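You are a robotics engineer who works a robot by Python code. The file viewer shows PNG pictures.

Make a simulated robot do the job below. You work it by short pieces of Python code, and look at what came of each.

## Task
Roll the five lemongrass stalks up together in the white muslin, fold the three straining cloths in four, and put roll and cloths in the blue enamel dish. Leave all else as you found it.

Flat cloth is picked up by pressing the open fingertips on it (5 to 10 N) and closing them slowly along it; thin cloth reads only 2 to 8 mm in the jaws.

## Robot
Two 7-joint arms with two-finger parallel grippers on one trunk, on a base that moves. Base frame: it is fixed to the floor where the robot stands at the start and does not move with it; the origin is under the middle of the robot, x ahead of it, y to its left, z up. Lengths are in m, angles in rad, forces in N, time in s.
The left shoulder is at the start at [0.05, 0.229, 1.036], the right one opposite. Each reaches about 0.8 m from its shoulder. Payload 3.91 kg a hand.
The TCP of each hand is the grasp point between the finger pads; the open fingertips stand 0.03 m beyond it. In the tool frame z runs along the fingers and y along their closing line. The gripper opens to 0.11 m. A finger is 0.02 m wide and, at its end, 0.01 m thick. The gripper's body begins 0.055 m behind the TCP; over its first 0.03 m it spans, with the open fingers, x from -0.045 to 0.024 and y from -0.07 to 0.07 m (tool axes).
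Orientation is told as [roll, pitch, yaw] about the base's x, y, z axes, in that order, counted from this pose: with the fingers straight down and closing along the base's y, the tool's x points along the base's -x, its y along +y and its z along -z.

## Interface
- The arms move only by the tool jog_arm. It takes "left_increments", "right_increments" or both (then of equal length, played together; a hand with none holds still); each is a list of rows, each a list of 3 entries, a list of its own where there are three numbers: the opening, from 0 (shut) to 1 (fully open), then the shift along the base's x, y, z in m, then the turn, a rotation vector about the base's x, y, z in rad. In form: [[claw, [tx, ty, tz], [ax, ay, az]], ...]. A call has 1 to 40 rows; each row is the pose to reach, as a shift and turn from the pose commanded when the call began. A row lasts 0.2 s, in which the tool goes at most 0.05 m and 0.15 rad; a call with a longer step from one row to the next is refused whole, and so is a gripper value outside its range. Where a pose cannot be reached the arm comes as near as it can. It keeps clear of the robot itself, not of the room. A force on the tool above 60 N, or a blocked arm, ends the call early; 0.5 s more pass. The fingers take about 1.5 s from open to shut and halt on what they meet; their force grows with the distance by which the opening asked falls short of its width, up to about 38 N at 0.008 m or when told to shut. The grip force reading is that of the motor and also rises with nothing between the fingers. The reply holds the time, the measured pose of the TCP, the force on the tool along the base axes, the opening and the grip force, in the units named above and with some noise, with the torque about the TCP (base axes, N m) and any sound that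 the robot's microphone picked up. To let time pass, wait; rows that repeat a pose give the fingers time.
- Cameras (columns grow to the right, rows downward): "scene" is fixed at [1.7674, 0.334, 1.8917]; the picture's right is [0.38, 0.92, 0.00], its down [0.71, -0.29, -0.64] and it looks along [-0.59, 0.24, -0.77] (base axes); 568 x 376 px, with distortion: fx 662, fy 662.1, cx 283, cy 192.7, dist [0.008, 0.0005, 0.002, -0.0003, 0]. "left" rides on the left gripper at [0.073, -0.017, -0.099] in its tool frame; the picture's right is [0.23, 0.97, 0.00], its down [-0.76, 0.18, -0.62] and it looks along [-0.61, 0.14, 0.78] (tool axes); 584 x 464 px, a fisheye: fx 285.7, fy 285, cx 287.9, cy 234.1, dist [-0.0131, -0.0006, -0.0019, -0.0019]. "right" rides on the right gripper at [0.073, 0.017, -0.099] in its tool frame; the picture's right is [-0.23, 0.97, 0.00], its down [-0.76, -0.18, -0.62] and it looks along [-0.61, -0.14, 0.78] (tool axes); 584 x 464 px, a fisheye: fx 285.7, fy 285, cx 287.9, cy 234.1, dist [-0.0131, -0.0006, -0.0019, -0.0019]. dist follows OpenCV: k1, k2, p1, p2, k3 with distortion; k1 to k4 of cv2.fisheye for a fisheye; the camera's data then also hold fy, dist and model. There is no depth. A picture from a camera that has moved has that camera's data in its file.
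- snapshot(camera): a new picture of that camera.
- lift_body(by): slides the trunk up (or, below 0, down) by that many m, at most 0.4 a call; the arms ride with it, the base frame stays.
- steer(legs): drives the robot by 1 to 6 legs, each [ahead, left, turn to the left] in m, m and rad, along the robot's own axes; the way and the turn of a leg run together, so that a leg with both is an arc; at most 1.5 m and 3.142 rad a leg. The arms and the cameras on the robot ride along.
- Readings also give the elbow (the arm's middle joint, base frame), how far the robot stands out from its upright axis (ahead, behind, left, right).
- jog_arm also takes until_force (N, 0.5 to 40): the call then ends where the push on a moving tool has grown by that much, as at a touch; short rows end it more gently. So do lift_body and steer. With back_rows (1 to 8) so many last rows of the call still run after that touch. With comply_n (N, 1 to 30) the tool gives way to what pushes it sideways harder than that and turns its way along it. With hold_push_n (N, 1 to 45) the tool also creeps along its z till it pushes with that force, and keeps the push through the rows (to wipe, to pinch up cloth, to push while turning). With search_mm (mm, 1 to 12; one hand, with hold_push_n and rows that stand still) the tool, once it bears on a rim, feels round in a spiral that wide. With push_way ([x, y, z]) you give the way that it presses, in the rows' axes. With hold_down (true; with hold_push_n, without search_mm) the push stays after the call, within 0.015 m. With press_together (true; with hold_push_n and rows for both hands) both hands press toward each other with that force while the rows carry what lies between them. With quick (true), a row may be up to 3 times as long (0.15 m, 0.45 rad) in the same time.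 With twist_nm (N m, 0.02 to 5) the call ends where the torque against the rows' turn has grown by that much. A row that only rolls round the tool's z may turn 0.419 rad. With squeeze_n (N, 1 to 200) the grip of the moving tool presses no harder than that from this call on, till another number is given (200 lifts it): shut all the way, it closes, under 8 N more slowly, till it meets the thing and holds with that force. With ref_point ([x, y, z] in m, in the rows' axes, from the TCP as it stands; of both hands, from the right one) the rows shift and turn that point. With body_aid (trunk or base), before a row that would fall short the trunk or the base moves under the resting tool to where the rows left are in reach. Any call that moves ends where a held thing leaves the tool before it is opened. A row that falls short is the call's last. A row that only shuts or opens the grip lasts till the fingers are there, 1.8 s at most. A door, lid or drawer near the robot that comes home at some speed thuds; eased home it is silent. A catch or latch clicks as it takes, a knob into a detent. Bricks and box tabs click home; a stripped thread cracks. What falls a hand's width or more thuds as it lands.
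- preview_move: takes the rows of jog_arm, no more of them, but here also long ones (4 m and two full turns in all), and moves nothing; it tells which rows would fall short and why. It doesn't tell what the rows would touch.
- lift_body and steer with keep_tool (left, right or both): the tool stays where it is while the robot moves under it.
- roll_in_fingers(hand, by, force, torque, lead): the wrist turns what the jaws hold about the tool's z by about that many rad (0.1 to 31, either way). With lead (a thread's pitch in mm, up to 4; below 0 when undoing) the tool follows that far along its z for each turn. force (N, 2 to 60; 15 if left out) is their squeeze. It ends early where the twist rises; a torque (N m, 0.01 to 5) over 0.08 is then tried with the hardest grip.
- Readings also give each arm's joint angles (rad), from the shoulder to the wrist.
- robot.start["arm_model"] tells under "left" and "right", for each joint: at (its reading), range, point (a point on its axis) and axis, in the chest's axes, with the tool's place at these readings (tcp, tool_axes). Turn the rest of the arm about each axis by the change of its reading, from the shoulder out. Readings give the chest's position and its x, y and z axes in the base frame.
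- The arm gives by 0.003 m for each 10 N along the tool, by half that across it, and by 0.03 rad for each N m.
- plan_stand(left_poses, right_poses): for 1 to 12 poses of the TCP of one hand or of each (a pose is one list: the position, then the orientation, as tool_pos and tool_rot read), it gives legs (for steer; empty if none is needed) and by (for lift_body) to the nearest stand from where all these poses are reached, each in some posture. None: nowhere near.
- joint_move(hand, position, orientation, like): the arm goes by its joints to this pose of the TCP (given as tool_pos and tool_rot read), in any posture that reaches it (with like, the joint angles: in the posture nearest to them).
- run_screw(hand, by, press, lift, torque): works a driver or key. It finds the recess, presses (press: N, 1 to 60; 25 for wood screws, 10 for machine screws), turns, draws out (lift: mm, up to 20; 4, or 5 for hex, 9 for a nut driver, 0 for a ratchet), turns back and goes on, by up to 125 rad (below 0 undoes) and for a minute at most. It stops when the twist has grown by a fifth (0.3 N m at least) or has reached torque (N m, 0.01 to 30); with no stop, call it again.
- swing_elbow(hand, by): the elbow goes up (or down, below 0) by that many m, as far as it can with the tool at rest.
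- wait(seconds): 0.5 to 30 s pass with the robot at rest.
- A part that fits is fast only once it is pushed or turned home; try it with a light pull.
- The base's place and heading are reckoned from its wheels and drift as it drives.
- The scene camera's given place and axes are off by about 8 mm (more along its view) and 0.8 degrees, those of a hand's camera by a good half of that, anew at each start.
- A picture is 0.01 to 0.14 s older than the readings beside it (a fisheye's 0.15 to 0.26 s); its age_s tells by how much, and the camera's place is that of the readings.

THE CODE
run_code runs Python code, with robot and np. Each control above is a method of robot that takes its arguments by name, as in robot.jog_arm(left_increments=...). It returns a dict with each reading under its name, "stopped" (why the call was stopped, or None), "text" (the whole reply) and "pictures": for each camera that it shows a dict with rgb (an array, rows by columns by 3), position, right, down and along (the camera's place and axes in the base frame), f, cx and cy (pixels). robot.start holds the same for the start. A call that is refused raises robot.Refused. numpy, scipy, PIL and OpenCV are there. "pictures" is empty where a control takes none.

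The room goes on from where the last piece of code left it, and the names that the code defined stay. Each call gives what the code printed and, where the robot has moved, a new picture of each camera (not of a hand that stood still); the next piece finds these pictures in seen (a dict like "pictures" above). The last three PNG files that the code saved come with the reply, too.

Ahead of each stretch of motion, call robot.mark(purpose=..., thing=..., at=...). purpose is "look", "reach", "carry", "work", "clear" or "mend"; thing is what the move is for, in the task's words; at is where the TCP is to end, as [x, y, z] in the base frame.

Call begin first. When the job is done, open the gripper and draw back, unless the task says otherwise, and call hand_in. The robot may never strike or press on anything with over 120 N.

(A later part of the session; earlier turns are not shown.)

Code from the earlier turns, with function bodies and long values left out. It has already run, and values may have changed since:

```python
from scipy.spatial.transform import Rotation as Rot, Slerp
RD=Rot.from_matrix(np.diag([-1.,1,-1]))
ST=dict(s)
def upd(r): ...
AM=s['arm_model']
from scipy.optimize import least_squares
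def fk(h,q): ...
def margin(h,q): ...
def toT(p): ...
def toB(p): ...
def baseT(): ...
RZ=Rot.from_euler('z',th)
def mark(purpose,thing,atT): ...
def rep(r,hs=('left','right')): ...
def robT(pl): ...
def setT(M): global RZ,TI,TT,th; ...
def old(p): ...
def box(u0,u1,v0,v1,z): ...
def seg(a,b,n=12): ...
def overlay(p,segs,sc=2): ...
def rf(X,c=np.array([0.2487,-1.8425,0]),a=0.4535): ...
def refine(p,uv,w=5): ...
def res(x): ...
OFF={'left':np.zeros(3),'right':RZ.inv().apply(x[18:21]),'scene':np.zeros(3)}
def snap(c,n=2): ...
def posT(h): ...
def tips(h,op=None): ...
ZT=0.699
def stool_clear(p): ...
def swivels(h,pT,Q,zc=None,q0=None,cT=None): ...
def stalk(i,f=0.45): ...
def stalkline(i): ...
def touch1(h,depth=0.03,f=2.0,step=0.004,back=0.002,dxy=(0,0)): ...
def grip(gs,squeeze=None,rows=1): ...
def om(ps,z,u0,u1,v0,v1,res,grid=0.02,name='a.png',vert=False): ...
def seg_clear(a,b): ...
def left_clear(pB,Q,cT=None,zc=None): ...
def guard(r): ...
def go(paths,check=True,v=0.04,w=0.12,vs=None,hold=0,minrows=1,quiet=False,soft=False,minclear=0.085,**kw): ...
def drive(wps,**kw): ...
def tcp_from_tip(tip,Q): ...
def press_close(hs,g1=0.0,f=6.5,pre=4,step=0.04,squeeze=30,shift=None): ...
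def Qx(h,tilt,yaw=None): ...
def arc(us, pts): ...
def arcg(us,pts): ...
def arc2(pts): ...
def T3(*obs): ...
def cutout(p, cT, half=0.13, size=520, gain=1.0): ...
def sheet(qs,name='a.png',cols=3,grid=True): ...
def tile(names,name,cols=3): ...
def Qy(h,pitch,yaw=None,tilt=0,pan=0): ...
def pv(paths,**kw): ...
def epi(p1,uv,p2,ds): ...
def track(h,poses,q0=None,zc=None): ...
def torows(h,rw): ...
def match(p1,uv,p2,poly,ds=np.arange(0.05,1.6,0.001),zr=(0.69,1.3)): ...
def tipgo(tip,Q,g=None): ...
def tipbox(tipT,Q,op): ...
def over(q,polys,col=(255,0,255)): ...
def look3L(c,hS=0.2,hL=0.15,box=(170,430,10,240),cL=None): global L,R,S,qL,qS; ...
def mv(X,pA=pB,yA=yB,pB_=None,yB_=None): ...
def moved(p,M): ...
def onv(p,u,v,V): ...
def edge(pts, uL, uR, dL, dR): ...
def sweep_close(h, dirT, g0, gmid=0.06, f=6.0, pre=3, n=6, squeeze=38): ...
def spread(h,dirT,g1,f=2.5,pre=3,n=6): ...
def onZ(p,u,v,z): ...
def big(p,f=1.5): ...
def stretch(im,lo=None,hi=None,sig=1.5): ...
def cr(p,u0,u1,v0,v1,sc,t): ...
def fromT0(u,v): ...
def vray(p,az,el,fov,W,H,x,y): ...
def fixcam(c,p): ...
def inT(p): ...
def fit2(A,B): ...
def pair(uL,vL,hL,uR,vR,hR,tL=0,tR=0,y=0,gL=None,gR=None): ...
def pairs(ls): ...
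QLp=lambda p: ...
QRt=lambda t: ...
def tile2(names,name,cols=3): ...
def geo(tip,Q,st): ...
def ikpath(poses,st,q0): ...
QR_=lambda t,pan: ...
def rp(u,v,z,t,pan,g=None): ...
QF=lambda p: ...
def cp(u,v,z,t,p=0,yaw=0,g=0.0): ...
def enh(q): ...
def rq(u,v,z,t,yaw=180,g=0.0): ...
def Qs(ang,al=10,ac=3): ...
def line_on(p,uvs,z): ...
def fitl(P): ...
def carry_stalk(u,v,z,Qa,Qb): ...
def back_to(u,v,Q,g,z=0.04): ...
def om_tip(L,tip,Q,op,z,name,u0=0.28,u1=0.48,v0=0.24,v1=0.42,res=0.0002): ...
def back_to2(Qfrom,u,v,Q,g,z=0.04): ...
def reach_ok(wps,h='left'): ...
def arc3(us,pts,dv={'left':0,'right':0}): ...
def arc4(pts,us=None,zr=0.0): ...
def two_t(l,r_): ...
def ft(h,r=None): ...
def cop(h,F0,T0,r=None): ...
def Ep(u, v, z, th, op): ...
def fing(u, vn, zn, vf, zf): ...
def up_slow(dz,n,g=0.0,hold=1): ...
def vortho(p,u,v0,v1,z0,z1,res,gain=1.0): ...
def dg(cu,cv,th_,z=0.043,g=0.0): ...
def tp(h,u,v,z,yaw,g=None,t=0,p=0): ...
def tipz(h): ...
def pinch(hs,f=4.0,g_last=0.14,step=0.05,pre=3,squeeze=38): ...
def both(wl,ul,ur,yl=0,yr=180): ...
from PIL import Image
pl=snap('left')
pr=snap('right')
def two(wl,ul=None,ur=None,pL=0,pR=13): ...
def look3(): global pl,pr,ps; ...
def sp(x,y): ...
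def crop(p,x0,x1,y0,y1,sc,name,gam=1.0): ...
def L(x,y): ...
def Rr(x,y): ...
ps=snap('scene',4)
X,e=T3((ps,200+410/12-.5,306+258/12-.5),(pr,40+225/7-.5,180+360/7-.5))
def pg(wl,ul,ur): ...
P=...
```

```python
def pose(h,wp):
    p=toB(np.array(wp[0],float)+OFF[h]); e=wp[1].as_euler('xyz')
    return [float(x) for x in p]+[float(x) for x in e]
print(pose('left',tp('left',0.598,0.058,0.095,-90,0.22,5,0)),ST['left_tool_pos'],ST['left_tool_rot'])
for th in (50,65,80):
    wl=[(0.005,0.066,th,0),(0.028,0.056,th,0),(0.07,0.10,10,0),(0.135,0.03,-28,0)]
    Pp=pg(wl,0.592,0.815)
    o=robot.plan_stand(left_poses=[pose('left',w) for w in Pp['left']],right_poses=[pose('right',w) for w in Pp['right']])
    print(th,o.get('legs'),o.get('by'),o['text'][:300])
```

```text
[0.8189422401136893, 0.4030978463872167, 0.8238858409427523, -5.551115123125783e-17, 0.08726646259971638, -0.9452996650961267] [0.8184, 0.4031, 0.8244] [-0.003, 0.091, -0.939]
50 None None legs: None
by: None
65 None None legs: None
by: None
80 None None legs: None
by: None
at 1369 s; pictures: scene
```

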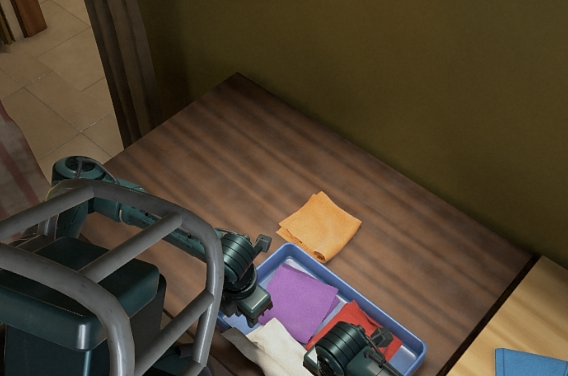

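```python
def ikp(h,wps,st,q0=None,pr_=True):
    u,v,hd,zc=st; m=AM[h]; q=np.array(ST[h+'_joint angles'] if q0 is None else q0,float)
    C=RZ*Rot.from_euler('z',hd,degrees=True); c=np.r_[toB(np.array([u,v])),zc]; out=[]
    for w in wps:
        p=C.inv().apply(toB(np.array(w[0]))-c);Rg=(C.inv()*w[1]*RD).as_matrix()
        def res(q):
            a,R_,pts=fk(h,q); return np.r_[(a-p)*100,Rot.from_matrix(R_@Rg.T).as_rotvec()*30,(q[2]+1.57)*0.3]
        r=least_squares(res,np.clip(q,m['rg'][:,0]+1e-3,m['rg'][:,1]-1e-3),bounds=(m['rg'][:,0],m['rg'][:,1]),max_nfev=100);q=r.x
        pts=np.array([toT(C.apply(x)+c) for x in fk(h,q)[2]])
        s='%s err %.2f m %.2f elbow %s wrist %s'%(q.round(2),np.linalg.norm(r.fun[:6]),margin(h,q),pts[3].round(2),pts[5].round(2))
        if h=='left': s+=' clr %.3f'%min(seg_clear(pts[1],pts[3]),seg_clear(pts[3],pts[5]))
        if pr_: print('  ',s)
print(baseT())
wl=[(0.03,0.10,30,0),(0.005,0.066,65,0),(0.028,0.056,65,0),(0.05,0.10,35,0),(0.09,0.085,0,0),(0.135,0.03,-28,0)]
for st in [(0.7514,-0.3027,89.6,1.138),(0.7514,-0.3027,89.6,1.23),(0.7514,-0.37,89.6,1.138),(0.7514,-0.36,89.6,1.19)]:
    print(st); Pp=pg(wl,0.592,0.815)
    for h in ('left','right'): print(h); ikp(h,Pp[h],st)
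for i,w in enumerate(wl):
    Pp=pg([w],0.592,0.815)
    o=robot.plan_stand(left_poses=[pose('left',x) for x in Pp['left']],right_poses=[pose('right',x) for x in Pp['right']]); print(w,o['text'].replace('\n',' '))
```

```text
(array([ 0.7514, -0.3027]), np.float64(-4458.184603912936))
(0.7514, -0.3027, 89.6, 1.138)
left
   [ 0.87  0.91 -1.57  2.49  0.35 -1.58  0.01] err 0.00 m 0.02 elbow [ 0.29 -0.09  1.01] wrist [ 0.59 -0.08  0.99] clr 0.101
   [ 0.2   0.87 -1.57  2.29 -0.94 -1.48  0.13] err 0.00 m 0.23 elbow [ 0.3  -0.21  0.93] wrist [ 0.59 -0.19  0.86] clr 0.080
   [ 0.27  0.86 -1.57  2.23 -0.87 -1.45  0.15] err 0.00 m 0.28 elbow [ 0.3  -0.19  0.93] wrist [ 0.59 -0.17  0.85] clr 0.086
   [ 0.85  0.91 -1.57  2.46  0.24 -1.56  0.  ] err 0.00 m 0.06 elbow [ 0.29 -0.09  1.  ] wrist [ 0.59 -0.08  0.98] clr 0.101
   [ 1.21  0.78 -1.57  1.97  1.23 -1.44 -0.35] err 0.00 m 0.55 elbow [ 0.32 -0.03  1.06] wrist [0.59 0.09 1.01] clr 0.144
   [ 1.17  0.43 -1.57  1.13  1.63 -1.63 -0.87] err 0.00 m 0.37 elbow [0.41 0.02 1.02] wrist [0.59 0.24 0.93] clr 0.248
right
   [ 0.86  0.49 -1.57  2.31  0.35 -1.8   0.08] err 0.00 m 0.20 elbow [ 1.11 -0.04  0.95] wrist [ 0.82 -0.08  0.99]
   [ 0.21  0.51 -1.57  2.13 -0.93 -1.59 -0.04] err 0.00 m 0.38 elbow [ 1.12 -0.2   0.86] wrist [ 0.82 -0.19  0.86]
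   [ 0.27  0.51 -1.57  2.08 -0.86 -1.56 -0.  ] err 0.00 m 0.44 elbow [ 1.11 -0.18  0.87] wrist [ 0.82 -0.17  0.85]
   [ 0.84  0.5  -1.57  2.28  0.23 -1.78  0.04] err 0.00 m 0.23 elbow [ 1.11 -0.05  0.95] wrist [ 0.82 -0.08  0.98]
   [ 1.2   0.46 -1.57  1.82  1.21 -1.5  -0.2 ] err 0.00 m 0.51 elbow [1.1  0.01 1.03] wrist [0.81 0.09 1.  ]
   [ 1.16  0.15 -1.57  0.94  1.62 -1.63 -0.79] err 0.00 m 0.38 elbow [1.01 0.03 1.01] wrist [0.81 0.24 0.92]
(0.7514, -0.3027, 89.6, 1.23)
left
   [ 0.63  0.87 -1.57  2.25  0.11 -1.39 -0.01] err 0.00 m 0.26 elbow [ 0.3  -0.12  1.06] wrist [ 0.59 -0.08  0.99] clr 0.102
   [ 0.15  0.77 -1.57  1.94 -1.02 -1.36  0.34] err 0.00 m 0.57 elbow [ 0.32 -0.21  1.  ] wrist [ 0.59 -0.19  0.86] clr 0.101
   [ 0.21  0.74 -1.57  1.88 -0.97 -1.32  0.36] err 0.00 m 0.63 elbow [ 0.33 -0.2   0.99] wrist [ 0.59 -0.17  0.85] clr 0.109
   [ 0.62  0.86 -1.57  2.21  0.01 -1.36  0.  ] err 0.00 m 0.30 elbow [ 0.3  -0.12  1.05] wrist [ 0.59 -0.08  0.98] clr 0.104
   [ 1.    0.71 -1.57  1.79  1.05 -1.31 -0.42] err 0.00 m 0.70 elbow [ 0.34 -0.04  1.1 ] wrist [0.59 0.09 1.01] clr 0.156
   [ 1.02  0.27 -1.57  0.78  1.54 -1.51 -1.05] err 0.00 m 0.49 elbow [0.46 0.01 1.07] wrist [0.59 0.24 0.93] clr 0.286
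right
   [ 0.62  0.51 -1.57  2.09  0.1  -1.58 -0.01] err 0.00 m 0.42 elbow [ 1.12 -0.09  1.  ] wrist [ 0.82 -0.08  0.99]
   [ 0.16  0.46 -1.57  1.8  -0.99 -1.43  0.2 ] err 0.00 m 0.58 elbow [ 1.1  -0.21  0.95] wrist [ 0.82 -0.19  0.86]
   [ 0.21  0.45 -1.57  1.74 -0.94 -1.4   0.22] err 0.00 m 0.61 elbow [ 1.1  -0.19  0.95] wrist [ 0.82 -0.17  0.85]
   [ 0.61  0.51 -1.57  2.06  0.   -1.55 -0.01] err 0.00 m 0.46 elbow [ 1.11 -0.09  1.  ] wrist [ 0.82 -0.08  0.98]
   [ 0.99  0.42 -1.57  1.65  1.02 -1.39 -0.3 ] err 0.00 m 0.62 elbow [ 1.09 -0.01  1.07] wrist [0.81 0.09 1.  ]
   [ 1.01 -0.06 -1.57  0.45  1.53 -1.51 -1.06] err 0.00 m 0.34 elbow [0.94 0.01 1.07] wrist [0.81 0.24 0.92]
(0.7514, -0.37, 89.6, 1.138)
left
   [ 1.03  0.88 -1.57  2.3   0.51 -1.44 -0.07] err 0.00 m 0.22 elbow [ 0.3  -0.13  1.03] wrist [ 0.59 -0.08  0.99] clr 0.097
   [ 0.42  0.85 -1.57  2.21 -0.72 -1.42  0.14] err 0.00 m 0.30 elbow [ 0.3  -0.23  0.94] wrist [ 0.59 -0.19  0.86] clr 0.079
   [ 0.48  0.83 -1.57  2.14 -0.67 -1.37  0.17] err 0.00 m 0.37 elbow [ 0.31 -0.21  0.94] wrist [ 0.59 -0.17  0.85] clr 0.086
   [ 1.    0.87 -1.57  2.27  0.4  -1.41 -0.06] err 0.00 m 0.25 elbow [ 0.3  -0.14  1.02] wrist [ 0.59 -0.08  0.98] clr 0.098
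   [ 1.26  0.68 -1.57  1.7   1.31 -1.41 -0.52] err 0.00 m 0.59 elbow [ 0.35 -0.07  1.06] wrist [0.59 0.09 1.01] clr 0.157
   [ 1.21  0.15 -1.57  0.54  1.62 -1.69 -1.18] err 0.00 m 0.32 elbow [ 0.5  -0.03  1.03] wrist [0.59 0.24 0.93] clr 0.270
right
   [ 1.02  0.51 -1.57  2.14  0.49 -1.62  0.02] err 0.00 m 0.37 elbow [ 1.12 -0.08  0.99] wrist [ 0.82 -0.08  0.99]
   [ 0.42  0.51 -1.57  2.06 -0.71 -1.55  0.01] err 0.00 m 0.46 elbow [ 1.11 -0.21  0.88] wrist [ 0.82 -0.19  0.86]
   [ 0.47  0.5  -1.57  1.99 -0.66 -1.5   0.05] err 0.00 m 0.51 elbow [ 1.11 -0.19  0.89] wrist [ 0.82 -0.17  0.85]
   [ 0.99  0.51 -1.57  2.11  0.38 -1.6   0.01] err 0.00 m 0.40 elbow [ 1.12 -0.09  0.98] wrist [ 0.82 -0.08  0.98]
   [ 1.25  0.39 -1.57  1.55  1.28 -1.45 -0.4 ] err 0.00 m 0.56 elbow [ 1.08 -0.04  1.05] wrist [0.81 0.09 1.  ]
   [ 1.2  -0.21 -1.57  0.13  1.61 -1.67 -1.23] err 0.92 m 0.10 elbow [ 0.9  -0.04  1.03] wrist [0.82 0.23 0.93]
(0.7514, -0.36, 89.6, 1.19)
left
   [ 0.86  0.86 -1.57  2.22  0.35 -1.37 -0.07] err 0.00 m 0.30 elbow [ 0.3  -0.14  1.05] wrist [ 0.59 -0.08  0.99] clr 0.099
   [ 0.34  0.8  -1.57  2.04 -0.82 -1.35  0.24] err 0.00 m 0.47 elbow [ 0.31 -0.23  0.97] wrist [ 0.59 -0.19  0.86] clr 0.089
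   [ 0.39  0.78 -1.57  1.97 -0.78 -1.3   0.27] err 0.00 m 0.54 elbow [ 0.32 -0.22  0.97] wrist [ 0.59 -0.17  0.85] clr 0.097
   [ 0.85  0.85 -1.57  2.18  0.24 -1.34 -0.05] err 0.00 m 0.33 elbow [ 0.3  -0.14  1.04] wrist [ 0.59 -0.08  0.98] clr 0.101
   [ 1.14  0.66 -1.57  1.65  1.21 -1.34 -0.53] err 0.00 m 0.66 elbow [ 0.35 -0.07  1.08] wrist [0.59 0.09 1.01] clr 0.162
   [ 1.12  0.02 -1.57  0.26  1.58 -1.61 -1.32] err 0.00 m 0.23 elbow [ 0.54 -0.03  1.06] wrist [0.59 0.24 0.93] clr 0.272
right
   [ 0.85  0.5  -1.57  2.06  0.33 -1.55 -0.01] err 0.00 m 0.45 elbow [ 1.11 -0.1   1.01] wrist [ 0.82 -0.08  0.99]
   [ 0.34  0.48 -1.57  1.89 -0.81 -1.45  0.11] err 0.00 m 0.56 elbow [ 1.11 -0.22  0.92] wrist [ 0.82 -0.19  0.86]
   [ 0.39  0.47 -1.57  1.82 -0.76 -1.41  0.14] err 0.00 m 0.60 elbow [ 1.1  -0.2   0.93] wrist [ 0.82 -0.17  0.85]
   [ 0.84  0.5  -1.57  2.03  0.23 -1.52 -0.02] err 0.00 m 0.48 elbow [ 1.11 -0.1   1.  ] wrist [ 0.82 -0.08  0.98]
   [ 1.14  0.37 -1.57  1.51  1.17 -1.39 -0.41] err 0.00 m 0.62 elbow [ 1.08 -0.04  1.07] wrist [0.81 0.09 1.  ]
   [ 1.12 -0.21 -1.57  0.13  1.58 -1.57 -1.24] err 1.86 m 0.10 elbow [ 0.9  -0.04  1.06] wrist [0.82 0.22 0.93]
(0.03, 0.1, 30, 0) legs: [] by: 0.0
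(0.005, 0.066, 65, 0) legs: [[-0.075, 0.0, 0.0]] by: 0.0
(0.028, 0.056, 65, 0) legs: [[-0.075, 0.0, 0.0]] by: 0.0
(0.05, 0.1, 35, 0) legs: [] by: 0.0
(0.09, 0.085, 0, 0) legs: [] by: 0.0
(0.135, 0.03, -28, 0) legs: [[0.075, 0.15, 0.0]] by: -0.1
at 1369 s; pictures: scene
```

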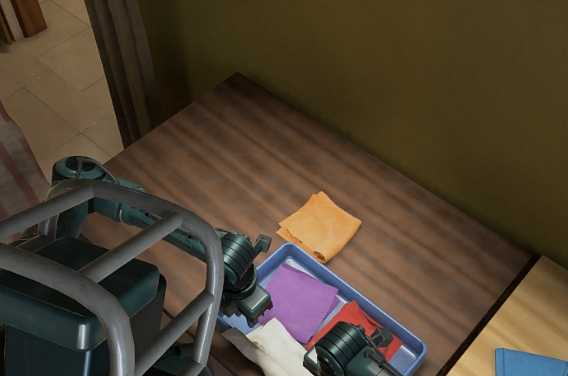

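```python
def pg(wl,ul,ur,pL=0,pR=0):
    return {'left':[tp('left',ul,v,z+0.005,0,g,t,pL) for v,z,t,g in wl],'right':[tp('right',ur,v,z,180,g,t,pR) for v,z,t,g in wl]}
for pR in (10,18,26):
  for w in [(0.005,0.066,65,0),(0.022,0.05,80,0),(0.135,0.03,-10,0),(0.135,0.03,-20,0)]:
    Pp=pg([w],0.592,0.815,0,pR)
    o=robot.plan_stand(right_poses=[pose('right',x) for x in Pp['right']]); print(pR,w,o['text'].replace('\n',' '))
for pL in (0,-10,10):
  for w in [(0.005,0.066,65,0),(0.022,0.05,80,0),(0.135,0.03,-10,0),(0.135,0.03,-20,0)]:
    Pp=pg([w],0.592,0.815,pL,0)
    o=robot.plan_stand(left_poses=[pose('left',x) for x in Pp['left']]); print('L',pL,w,o['text'].replace('\n',' '))
```

```text
10 (0.005, 0.066, 65, 0) legs: [[-0.075, 0.0, 0.0]] by: 0.0
10 (0.022, 0.05, 80, 0) legs: [[-0.075, 0.0, 0.0]] by: 0.0
10 (0.135, 0.03, -10, 0) legs: [] by: 0.0
10 (0.135, 0.03, -20, 0) legs: [] by: -0.1
18 (0.005, 0.066, 65, 0) legs: [[0.0, 0.075, 0.0]] by: 0.0
18 (0.022, 0.05, 80, 0) legs: [[-0.075, 0.0, 0.0]] by: 0.0
18 (0.135, 0.03, -10, 0) legs: [] by: 0.0
18 (0.135, 0.03, -20, 0) legs: [] by: -0.1
26 (0.005, 0.066, 65, 0) legs: [[-0.075, 0.0, 0.0]] by: 0.0
26 (0.022, 0.05, 80, 0) legs: [[-0.075, 0.0, 0.0]] by: 0.0
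26 (0.135, 0.03, -10, 0) legs: [] by: 0.0
26 (0.135, 0.03, -20, 0) legs: [] by: -0.1
L 0 (0.005, 0.066, 65, 0) legs: [[0.0, -0.075, 0.0]] by: 0.0
L 0 (0.022, 0.05, 80, 0) legs: [[-0.075, 0.0, 0.0]] by: 0.0
L 0 (0.135, 0.03, -10, 0) legs: [] by: 0.0
L 0 (0.135, 0.03, -20, 0) legs: [] by: -0.1
L -10 (0.005, 0.066, 65, 0) legs: [[0.0, -0.075, 0.0]] by: 0.0
L -10 (0.022, 0.05, 80, 0) legs: [] by: -0.1
L -10 (0.135, 0.03, -10, 0) legs: [] by: 0.0
L -10 (0.135, 0.03, -20, 0) legs: [] by: -0.1
L 10 (0.005, 0.066, 65, 0) legs: [[-0.075, 0.0, 0.0]] by: 0.0
L 10 (0.022, 0.05, 80, 0) legs: [[-0.075, 0.0, 0.0]] by: 0.0
L 10 (0.135, 0.03, -10, 0) legs: [] by: 0.0
L 10 (0.135, 0.03, -20, 0) legs: [] by: -0.1
at 1369 s; pictures: scene
```

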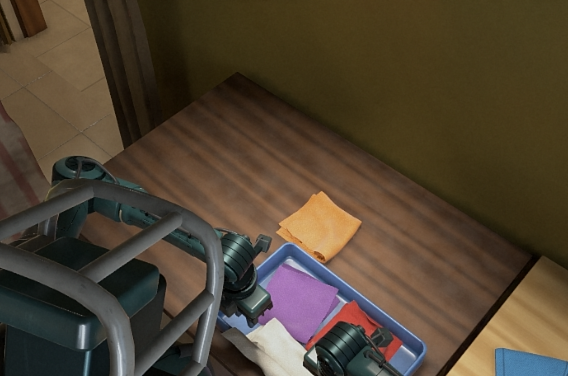

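```python
mark('reach','white muslin',[0.595,-0.01,ZT+0.12])
r=upd(robot.steer(legs=[[-0.062,0,0]])); print(r['stopped'],baseT()[0],r['stands out'])
r=upd(robot.lift_body(by=0.04)); rep(r); print(ST['chest position'])
P={'left':[tp('left',0.598,-0.004,0.115,-45,0.3,25,3),tp('left',0.598,0.0,0.085,0,0.3,50,6)],
   'right':[tp('right',0.812,-0.004,0.11,225,0.3,25,0),tp('right',0.812,0.0,0.08,180,0.3,50,0)]}
pv(P)
```

```text
None [ 0.7516 -0.3613] [0.44, 0.3, 0.5, 0.43]
t=1371.7 stopped=None
  left [ 0.5972 -0.007   0.8639] [ -0.2   5.2 -89.6] F [-0.5, 0.0, -0.7] open 0.023 gf 0.1
  right [ 0.8124 -0.0048  0.8586] [ -2.7   5.  -89.9] F [1.0, 0.2, 0.7] open 0.0238 gf 0.1
  # stops so far: 2
[1.1883, 0.1554, 1.1772]
16 rows; clear 0.10331374270886602 | every row is in reach
at 1372 s; pictures: scene, right, left
```

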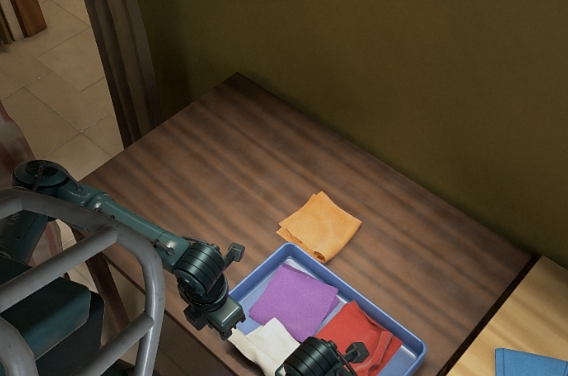

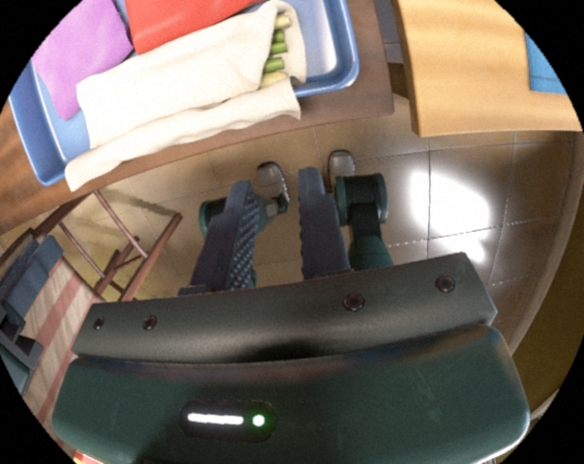

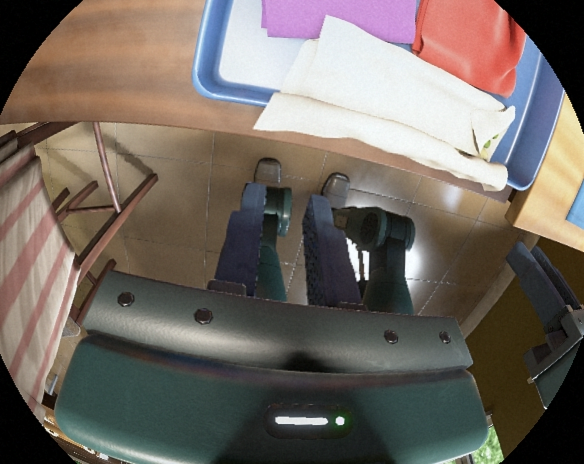

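```python
plA,prA=snap('left'),snap('right')
r=go(P,v=0.03,w=0.13)
look3()
om([pl,pr,plA,prA],0.05+ZT,0.54,0.86,-0.01,0.07,0.0003,0.02,'m1.png',vert=True)
```

```text
t=1375.7 stopped=None
  left [ 0.6011 -0.0234  0.8039] [50.   3.7  4.3] F [-0.6, 0.2, -0.8] open 0.0328 gf 0.0
  right [ 0.8127 -0.0226  0.7984] [ -50.1    0.1 -179.9] F [0.7, 0.1, 0.4] open 0.0328 gf 0.1
  # stops so far: 2
  elbows [ 0.3244 -0.212   0.9598] [ 1.1163 -0.1513  0.948 ]
at 1376 s; pictures: scene, right, left, m2.png, m3.png, m1.png
```

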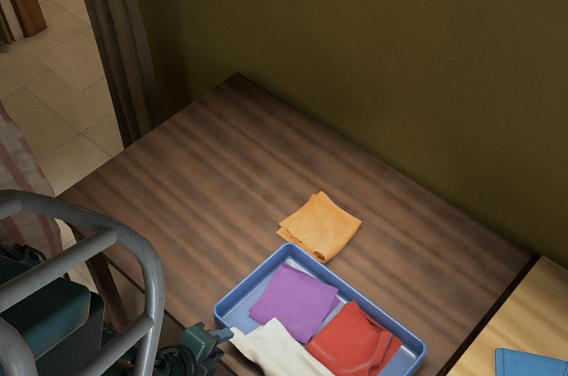

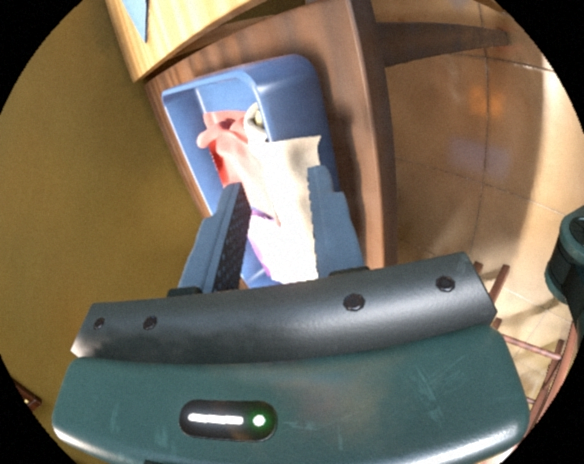

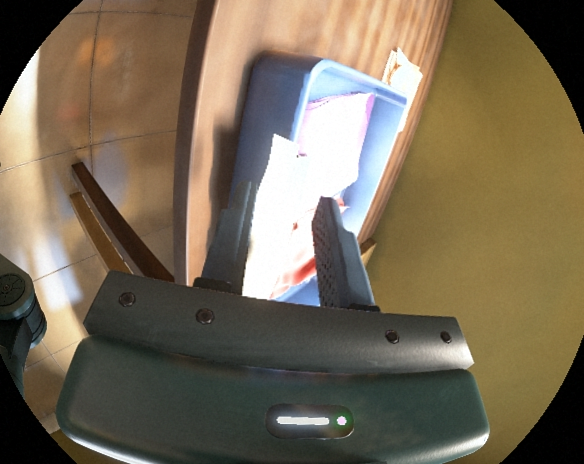

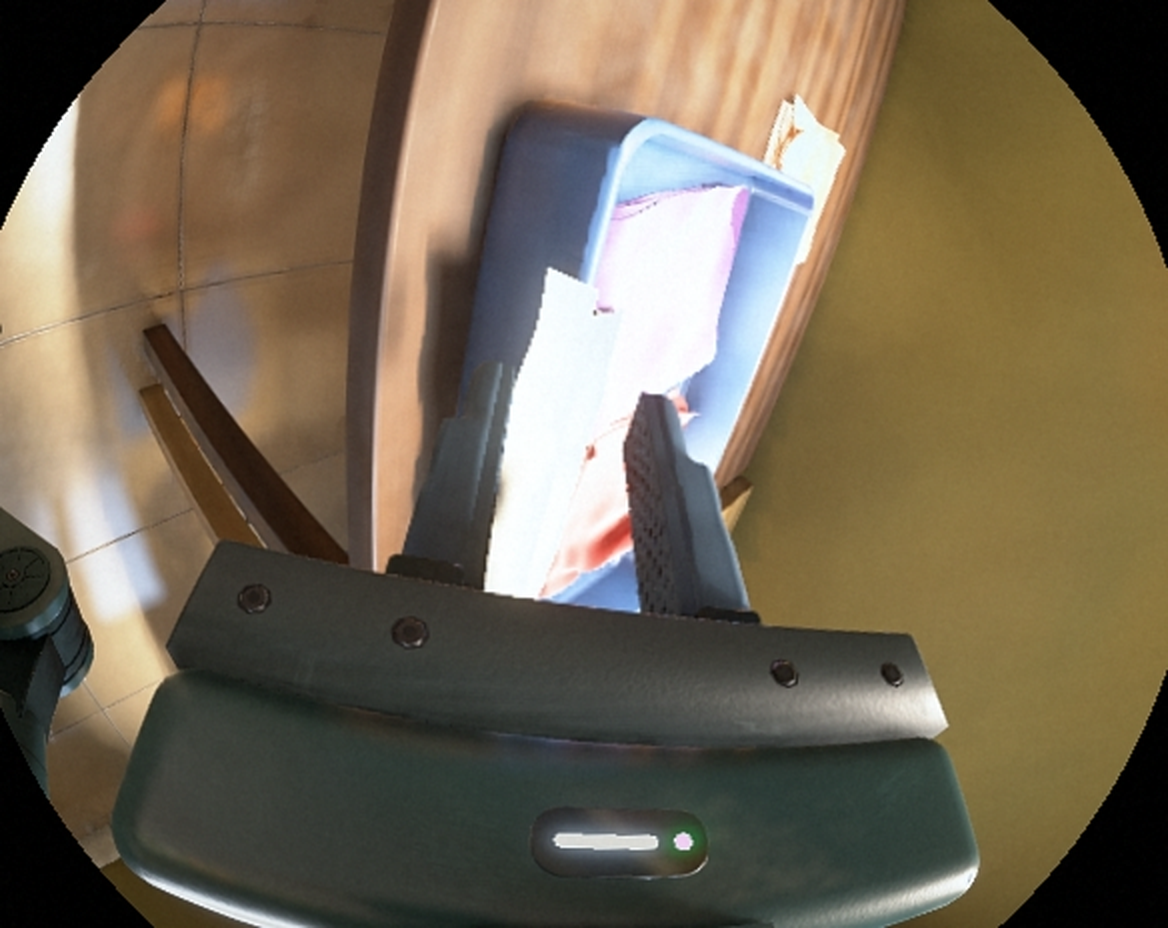

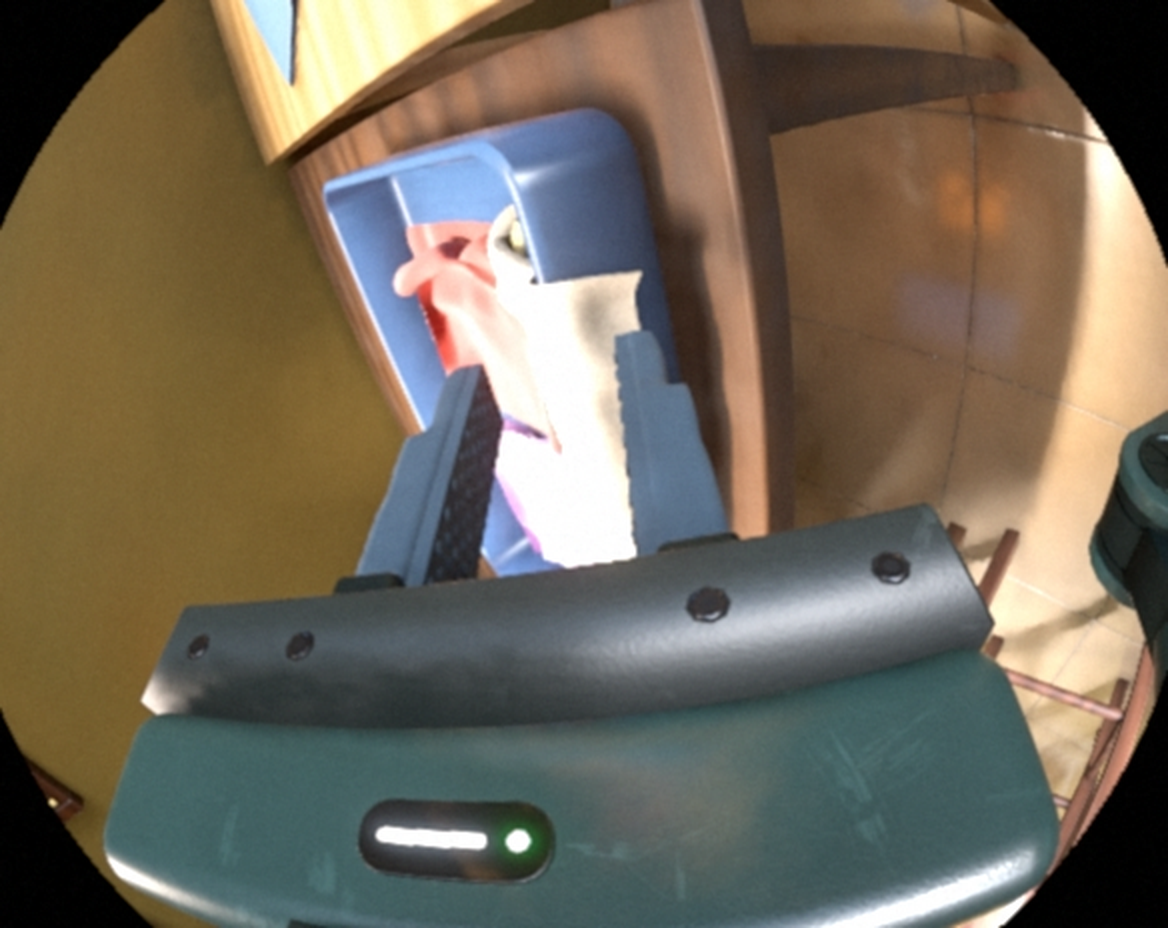

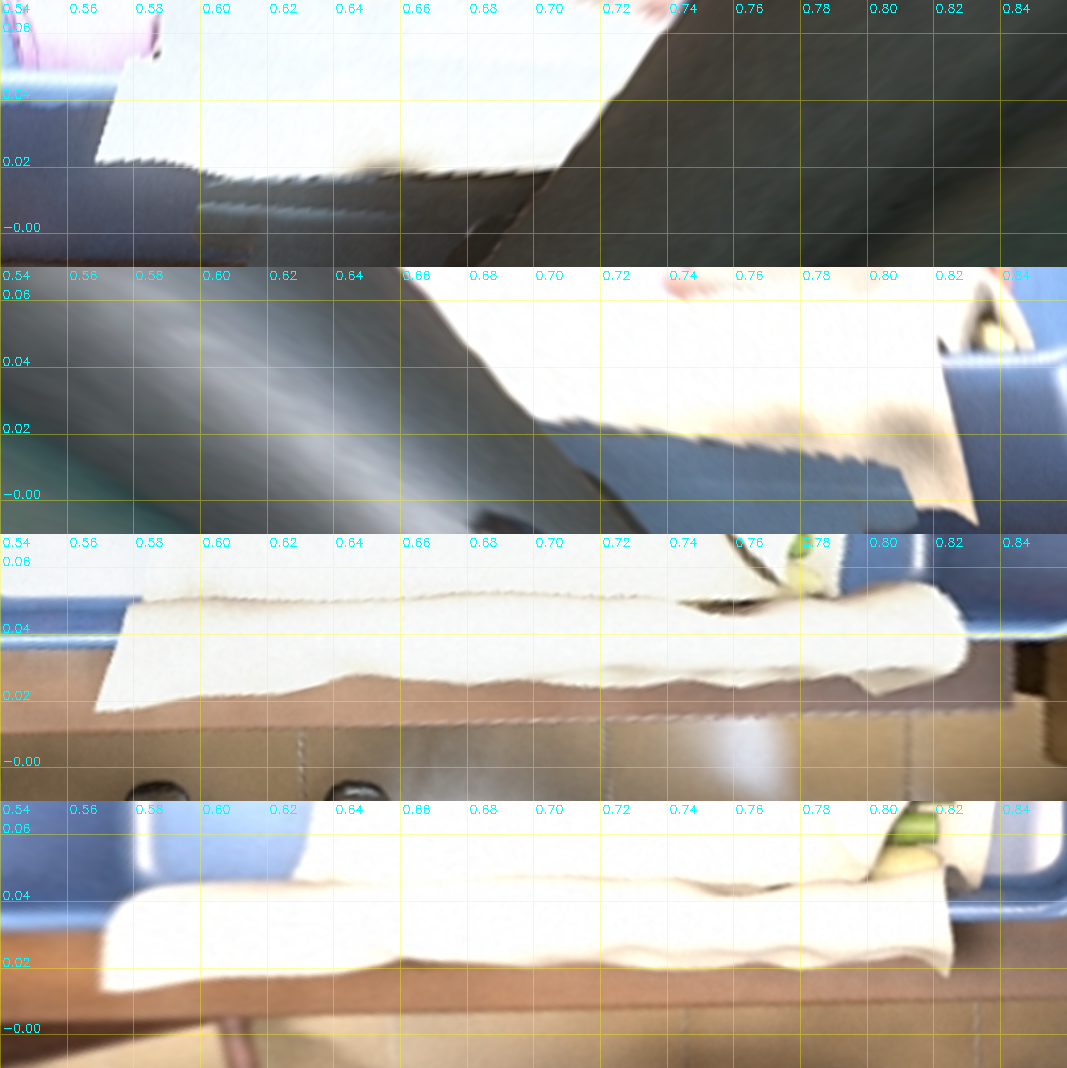

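```python
def sh(*o):
    X,e=T3(*o); return X[:2],round(float(X[2]-ZT),4),e
print('L corner (L,L)',sh((pl,548/2-.5,268/2-.5),(plA,253.5,129)))
print('L corner (LA,RA)',sh((plA,253.5,129),(prA,72,190.5)))
print('R corner (R,R)',sh((pr,642/2-.5,270/2-.5),(prA,300,119)))
print('R corner (LA,RA)',sh((plA,485,190),(prA,300,119)))
print('R rim crossing',sh((pr,537/2-.5,284/2-.5),(prA,294.5,92)))
print('L rim crossing',sh((pl,590/2-.5,284/2-.5),(plA,267,105)))
crop(prA,240,330,60,135,10,'m1.png'); crop(pr,240,350,110,190,9,'m2.png'); crop(plA,230,320,80,145,10,'m3.png')
```

```text
L corner (L,L) (array([0.5684, 0.0176]), 0.053, array([0.0009, 0.0009]))
L corner (LA,RA) (array([0.569 , 0.0145]), 0.0465, array([0.0014, 0.0014]))
R corner (R,R) (array([0.8233, 0.0136]), 0.0309, array([0.0001, 0.0001]))
R corner (LA,RA) (array([0.8232, 0.0162]), 0.0311, array([0.0025, 0.0025]))
R rim crossing (array([0.8246, 0.0385]), 0.0538, array([0.0004, 0.0004]))
L rim crossing (array([0.5745, 0.0386]), 0.0549, array([0.0012, 0.0012]))
at 1376 s; pictures: m1.png, m2.png, m3.png
```

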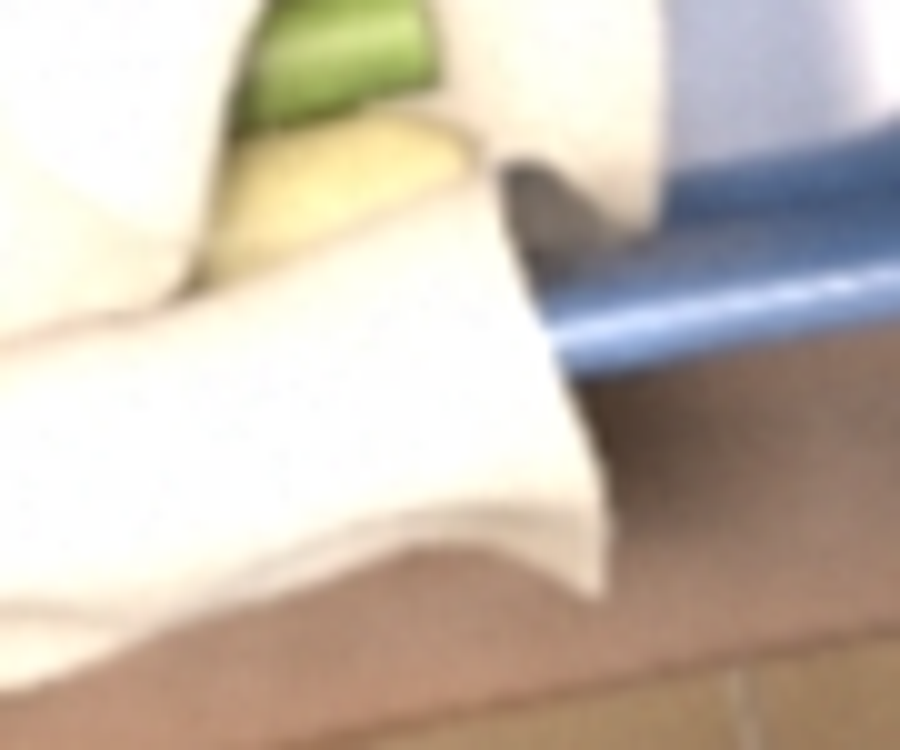

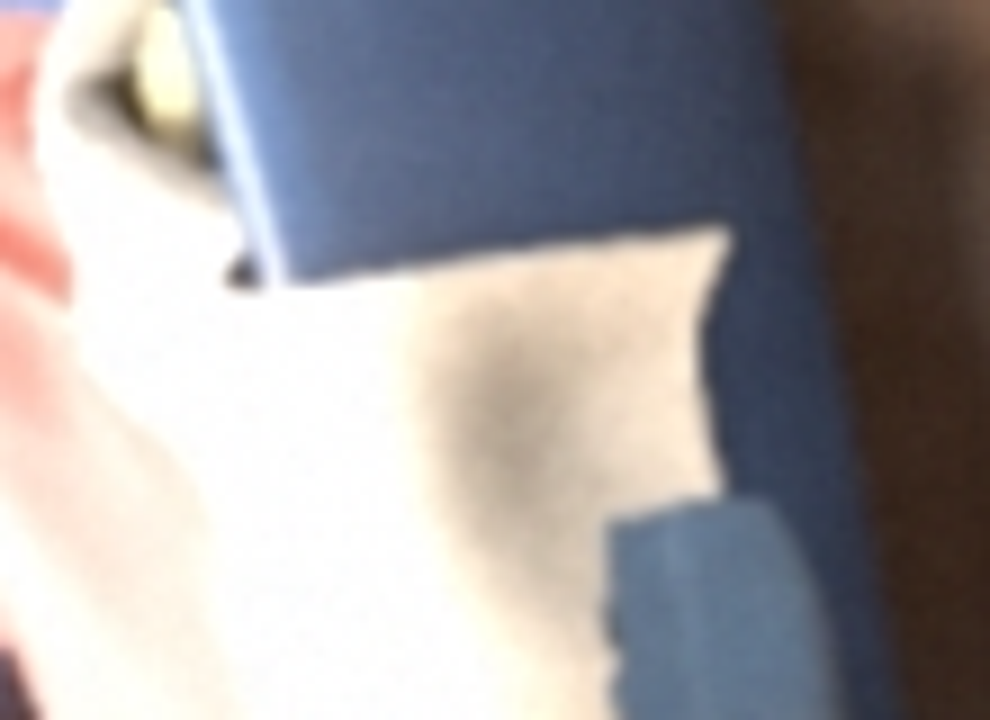

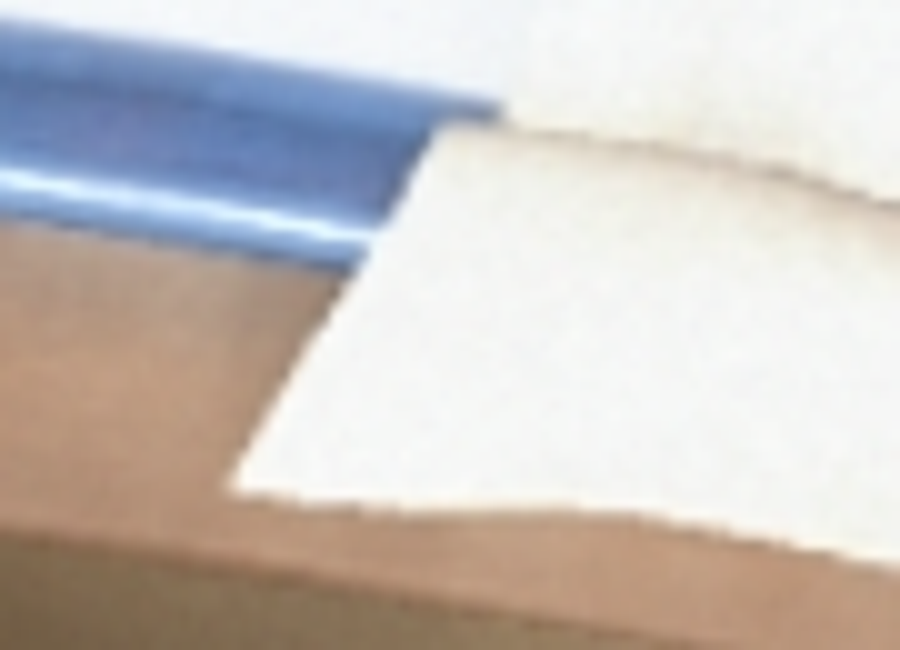

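```python
mark('reach','white muslin',[0.585,0.012,ZT+0.07])
P={'left':[tp('left',0.587,0.004,0.060,0,0.36,65,5),tp('left',0.585,0.0385,0.057,0,0.36,65,5)],
   'right':[tp('right',0.809,0.002,0.046,180,0.46,65,0),tp('right',0.808,0.039,0.0435,180,0.46,65,0)]}
pv(P)
r=go(P,vs=[0.02,0.01],w=0.08,soft=True)
look3()
crop(pl,200,380,110,260,6,'m2.png'); crop(pr,200,380,110,260,6,'m3.png')
```

```text
5 rows; clear 0.12099312952496491 | every row is in reach
t=1378.0 stopped=None
  left [0.5872 0.0116 0.7687] [65.3  2.   5. ] F [-0.7, 0.0, -1.2] open 0.0389 gf 0.1
  right [0.8079 0.0123 0.7558] [-64.9  -0.2 179.8] F [0.9, -0.2, 0.3] open 0.0498 gf 0.1
  # stops so far: 2
  elbows [ 0.3296 -0.2173  0.9539] [ 1.0953 -0.1547  0.9359]
at 1378 s; pictures: scene, right, left, m1.png, m2.png, m3.png
```

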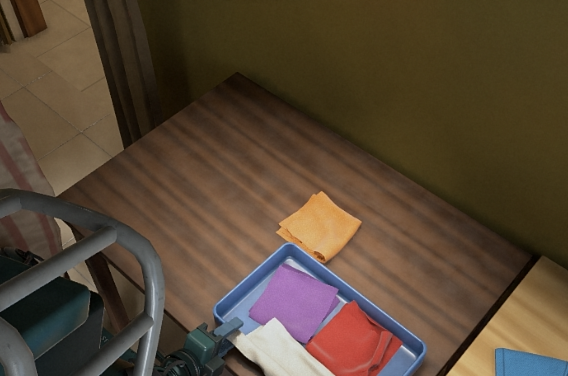

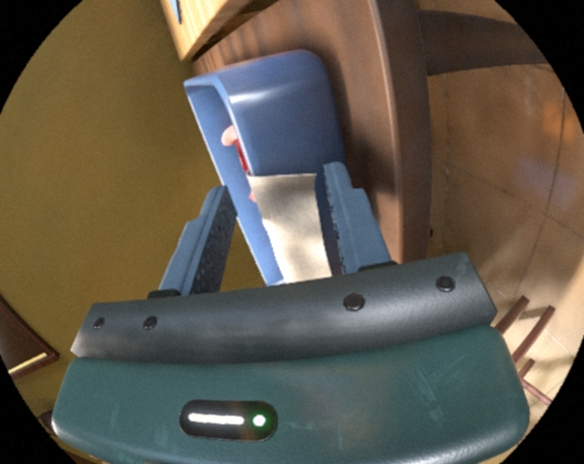

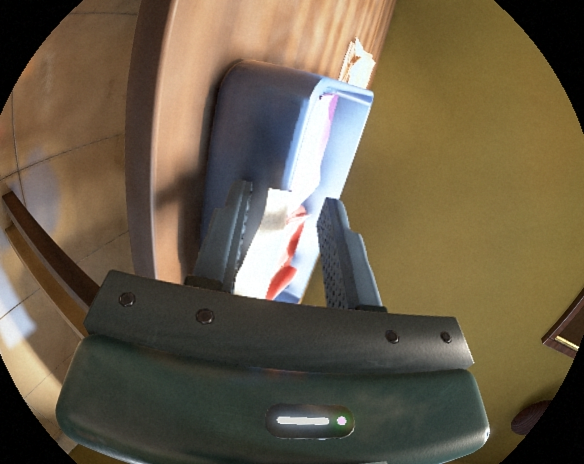

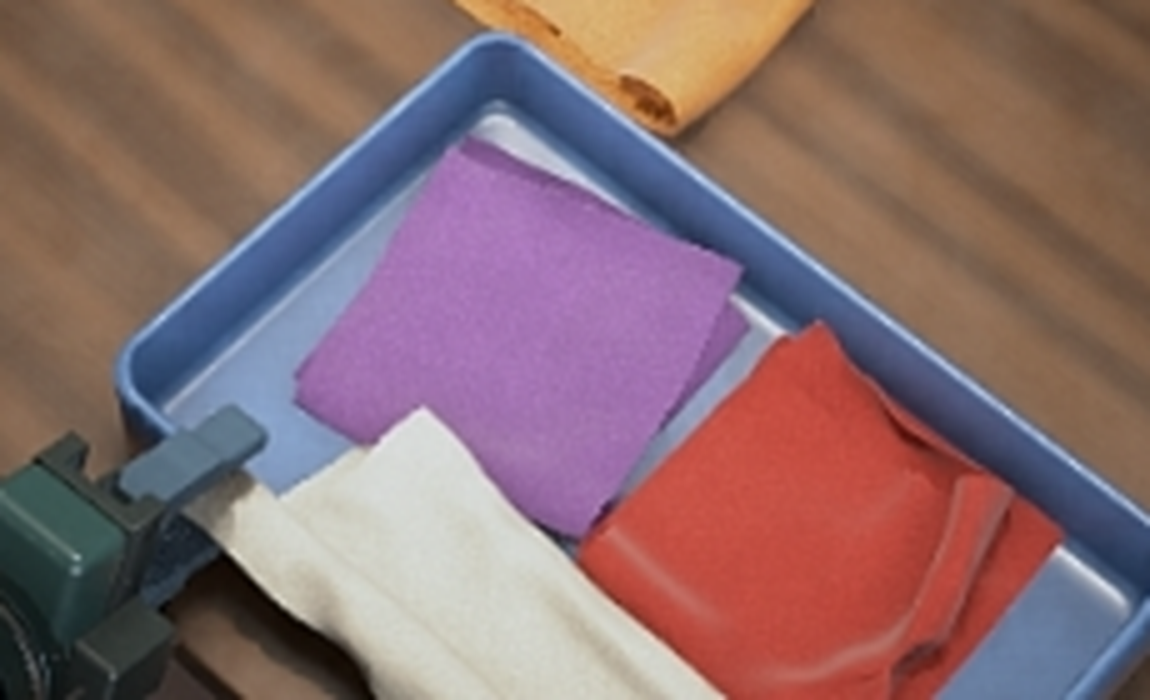

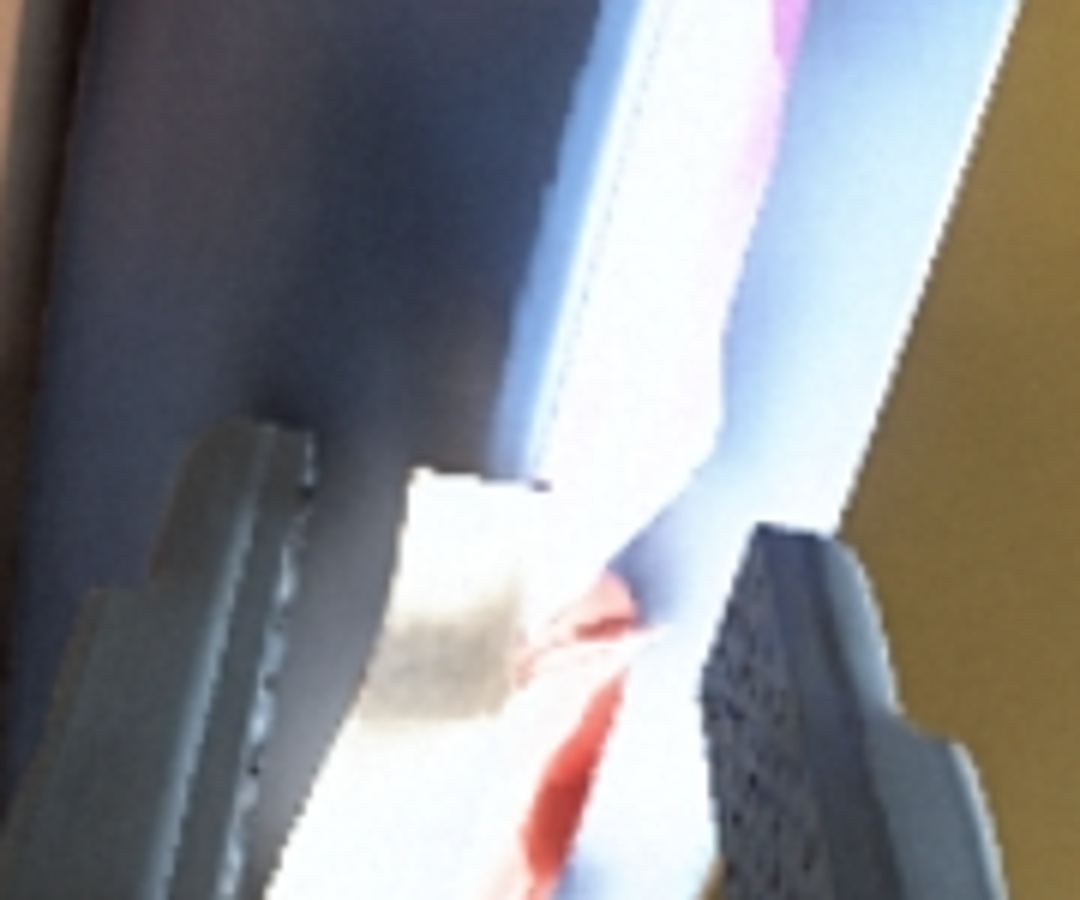

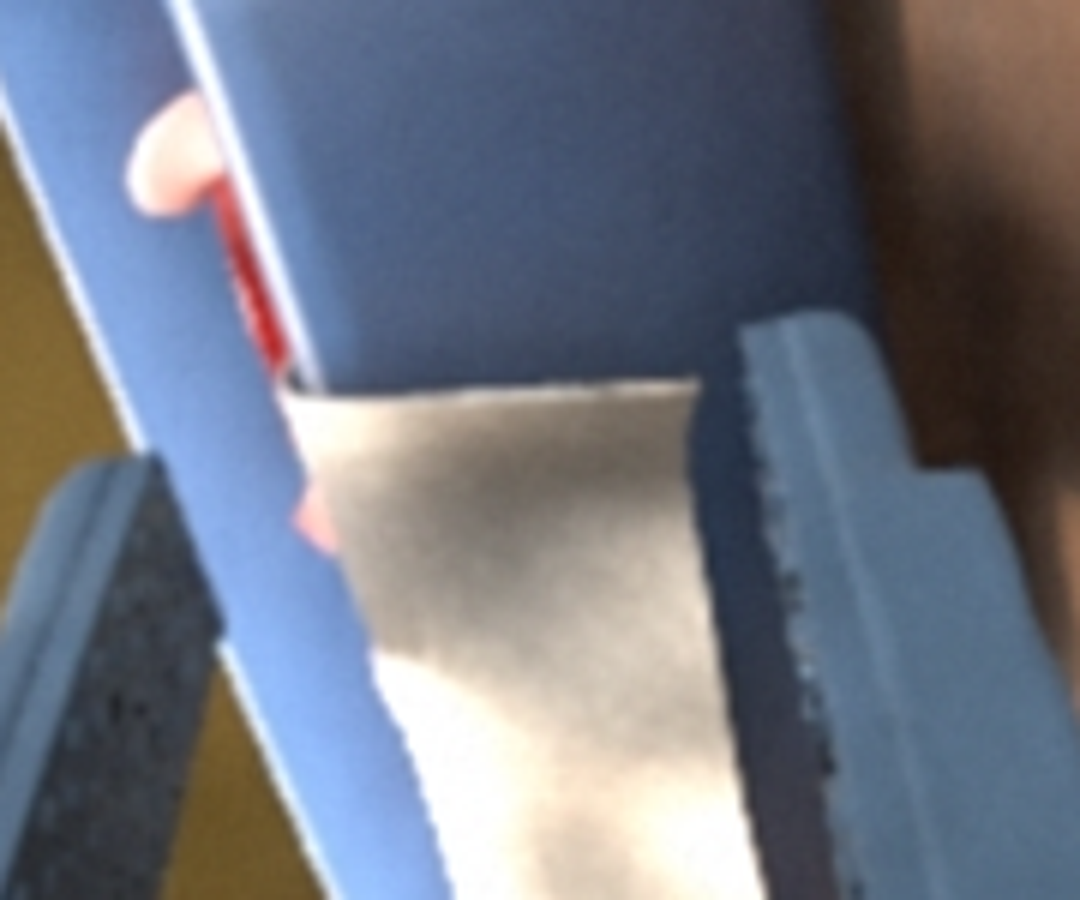

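```python
P={'left':[tp('left',0.585,0.034,0.059,0,0.2,65,5),tp('left',0.585,0.032,0.061,0,0.14,65,5)],
   'right':[tp('right',0.808,0.028,0.053,180,0.2,65,0),tp('right',0.808,0.024,0.056,180,0.14,65,0)]}
r=go(P,v=0.003,soft=True,quiet=True,squeeze_n=38)
r=grip({'left':0.0,'right':0.0},squeeze=38)
look3()
crop(pl,200,380,110,260,6,'m2.png'); crop(pr,200,380,110,260,6,'m3.png')
```

```text
t=1381.0 stopped=None
  left [0.5883 0.0055 0.7727] [65.   2.2  4.4] F [-1.0, 0.8, -0.3] open 0.0017 gf 38.2
  right [ 0.8079 -0.0032  0.7668] [ -65.2    0.1 -179.8] F [0.8, -0.3, 1.0] open 0.0017 gf 37.6
  # stops so far: 2
at 1381 s; pictures: scene, right, left, m1.png, m2.png, m3.png
```

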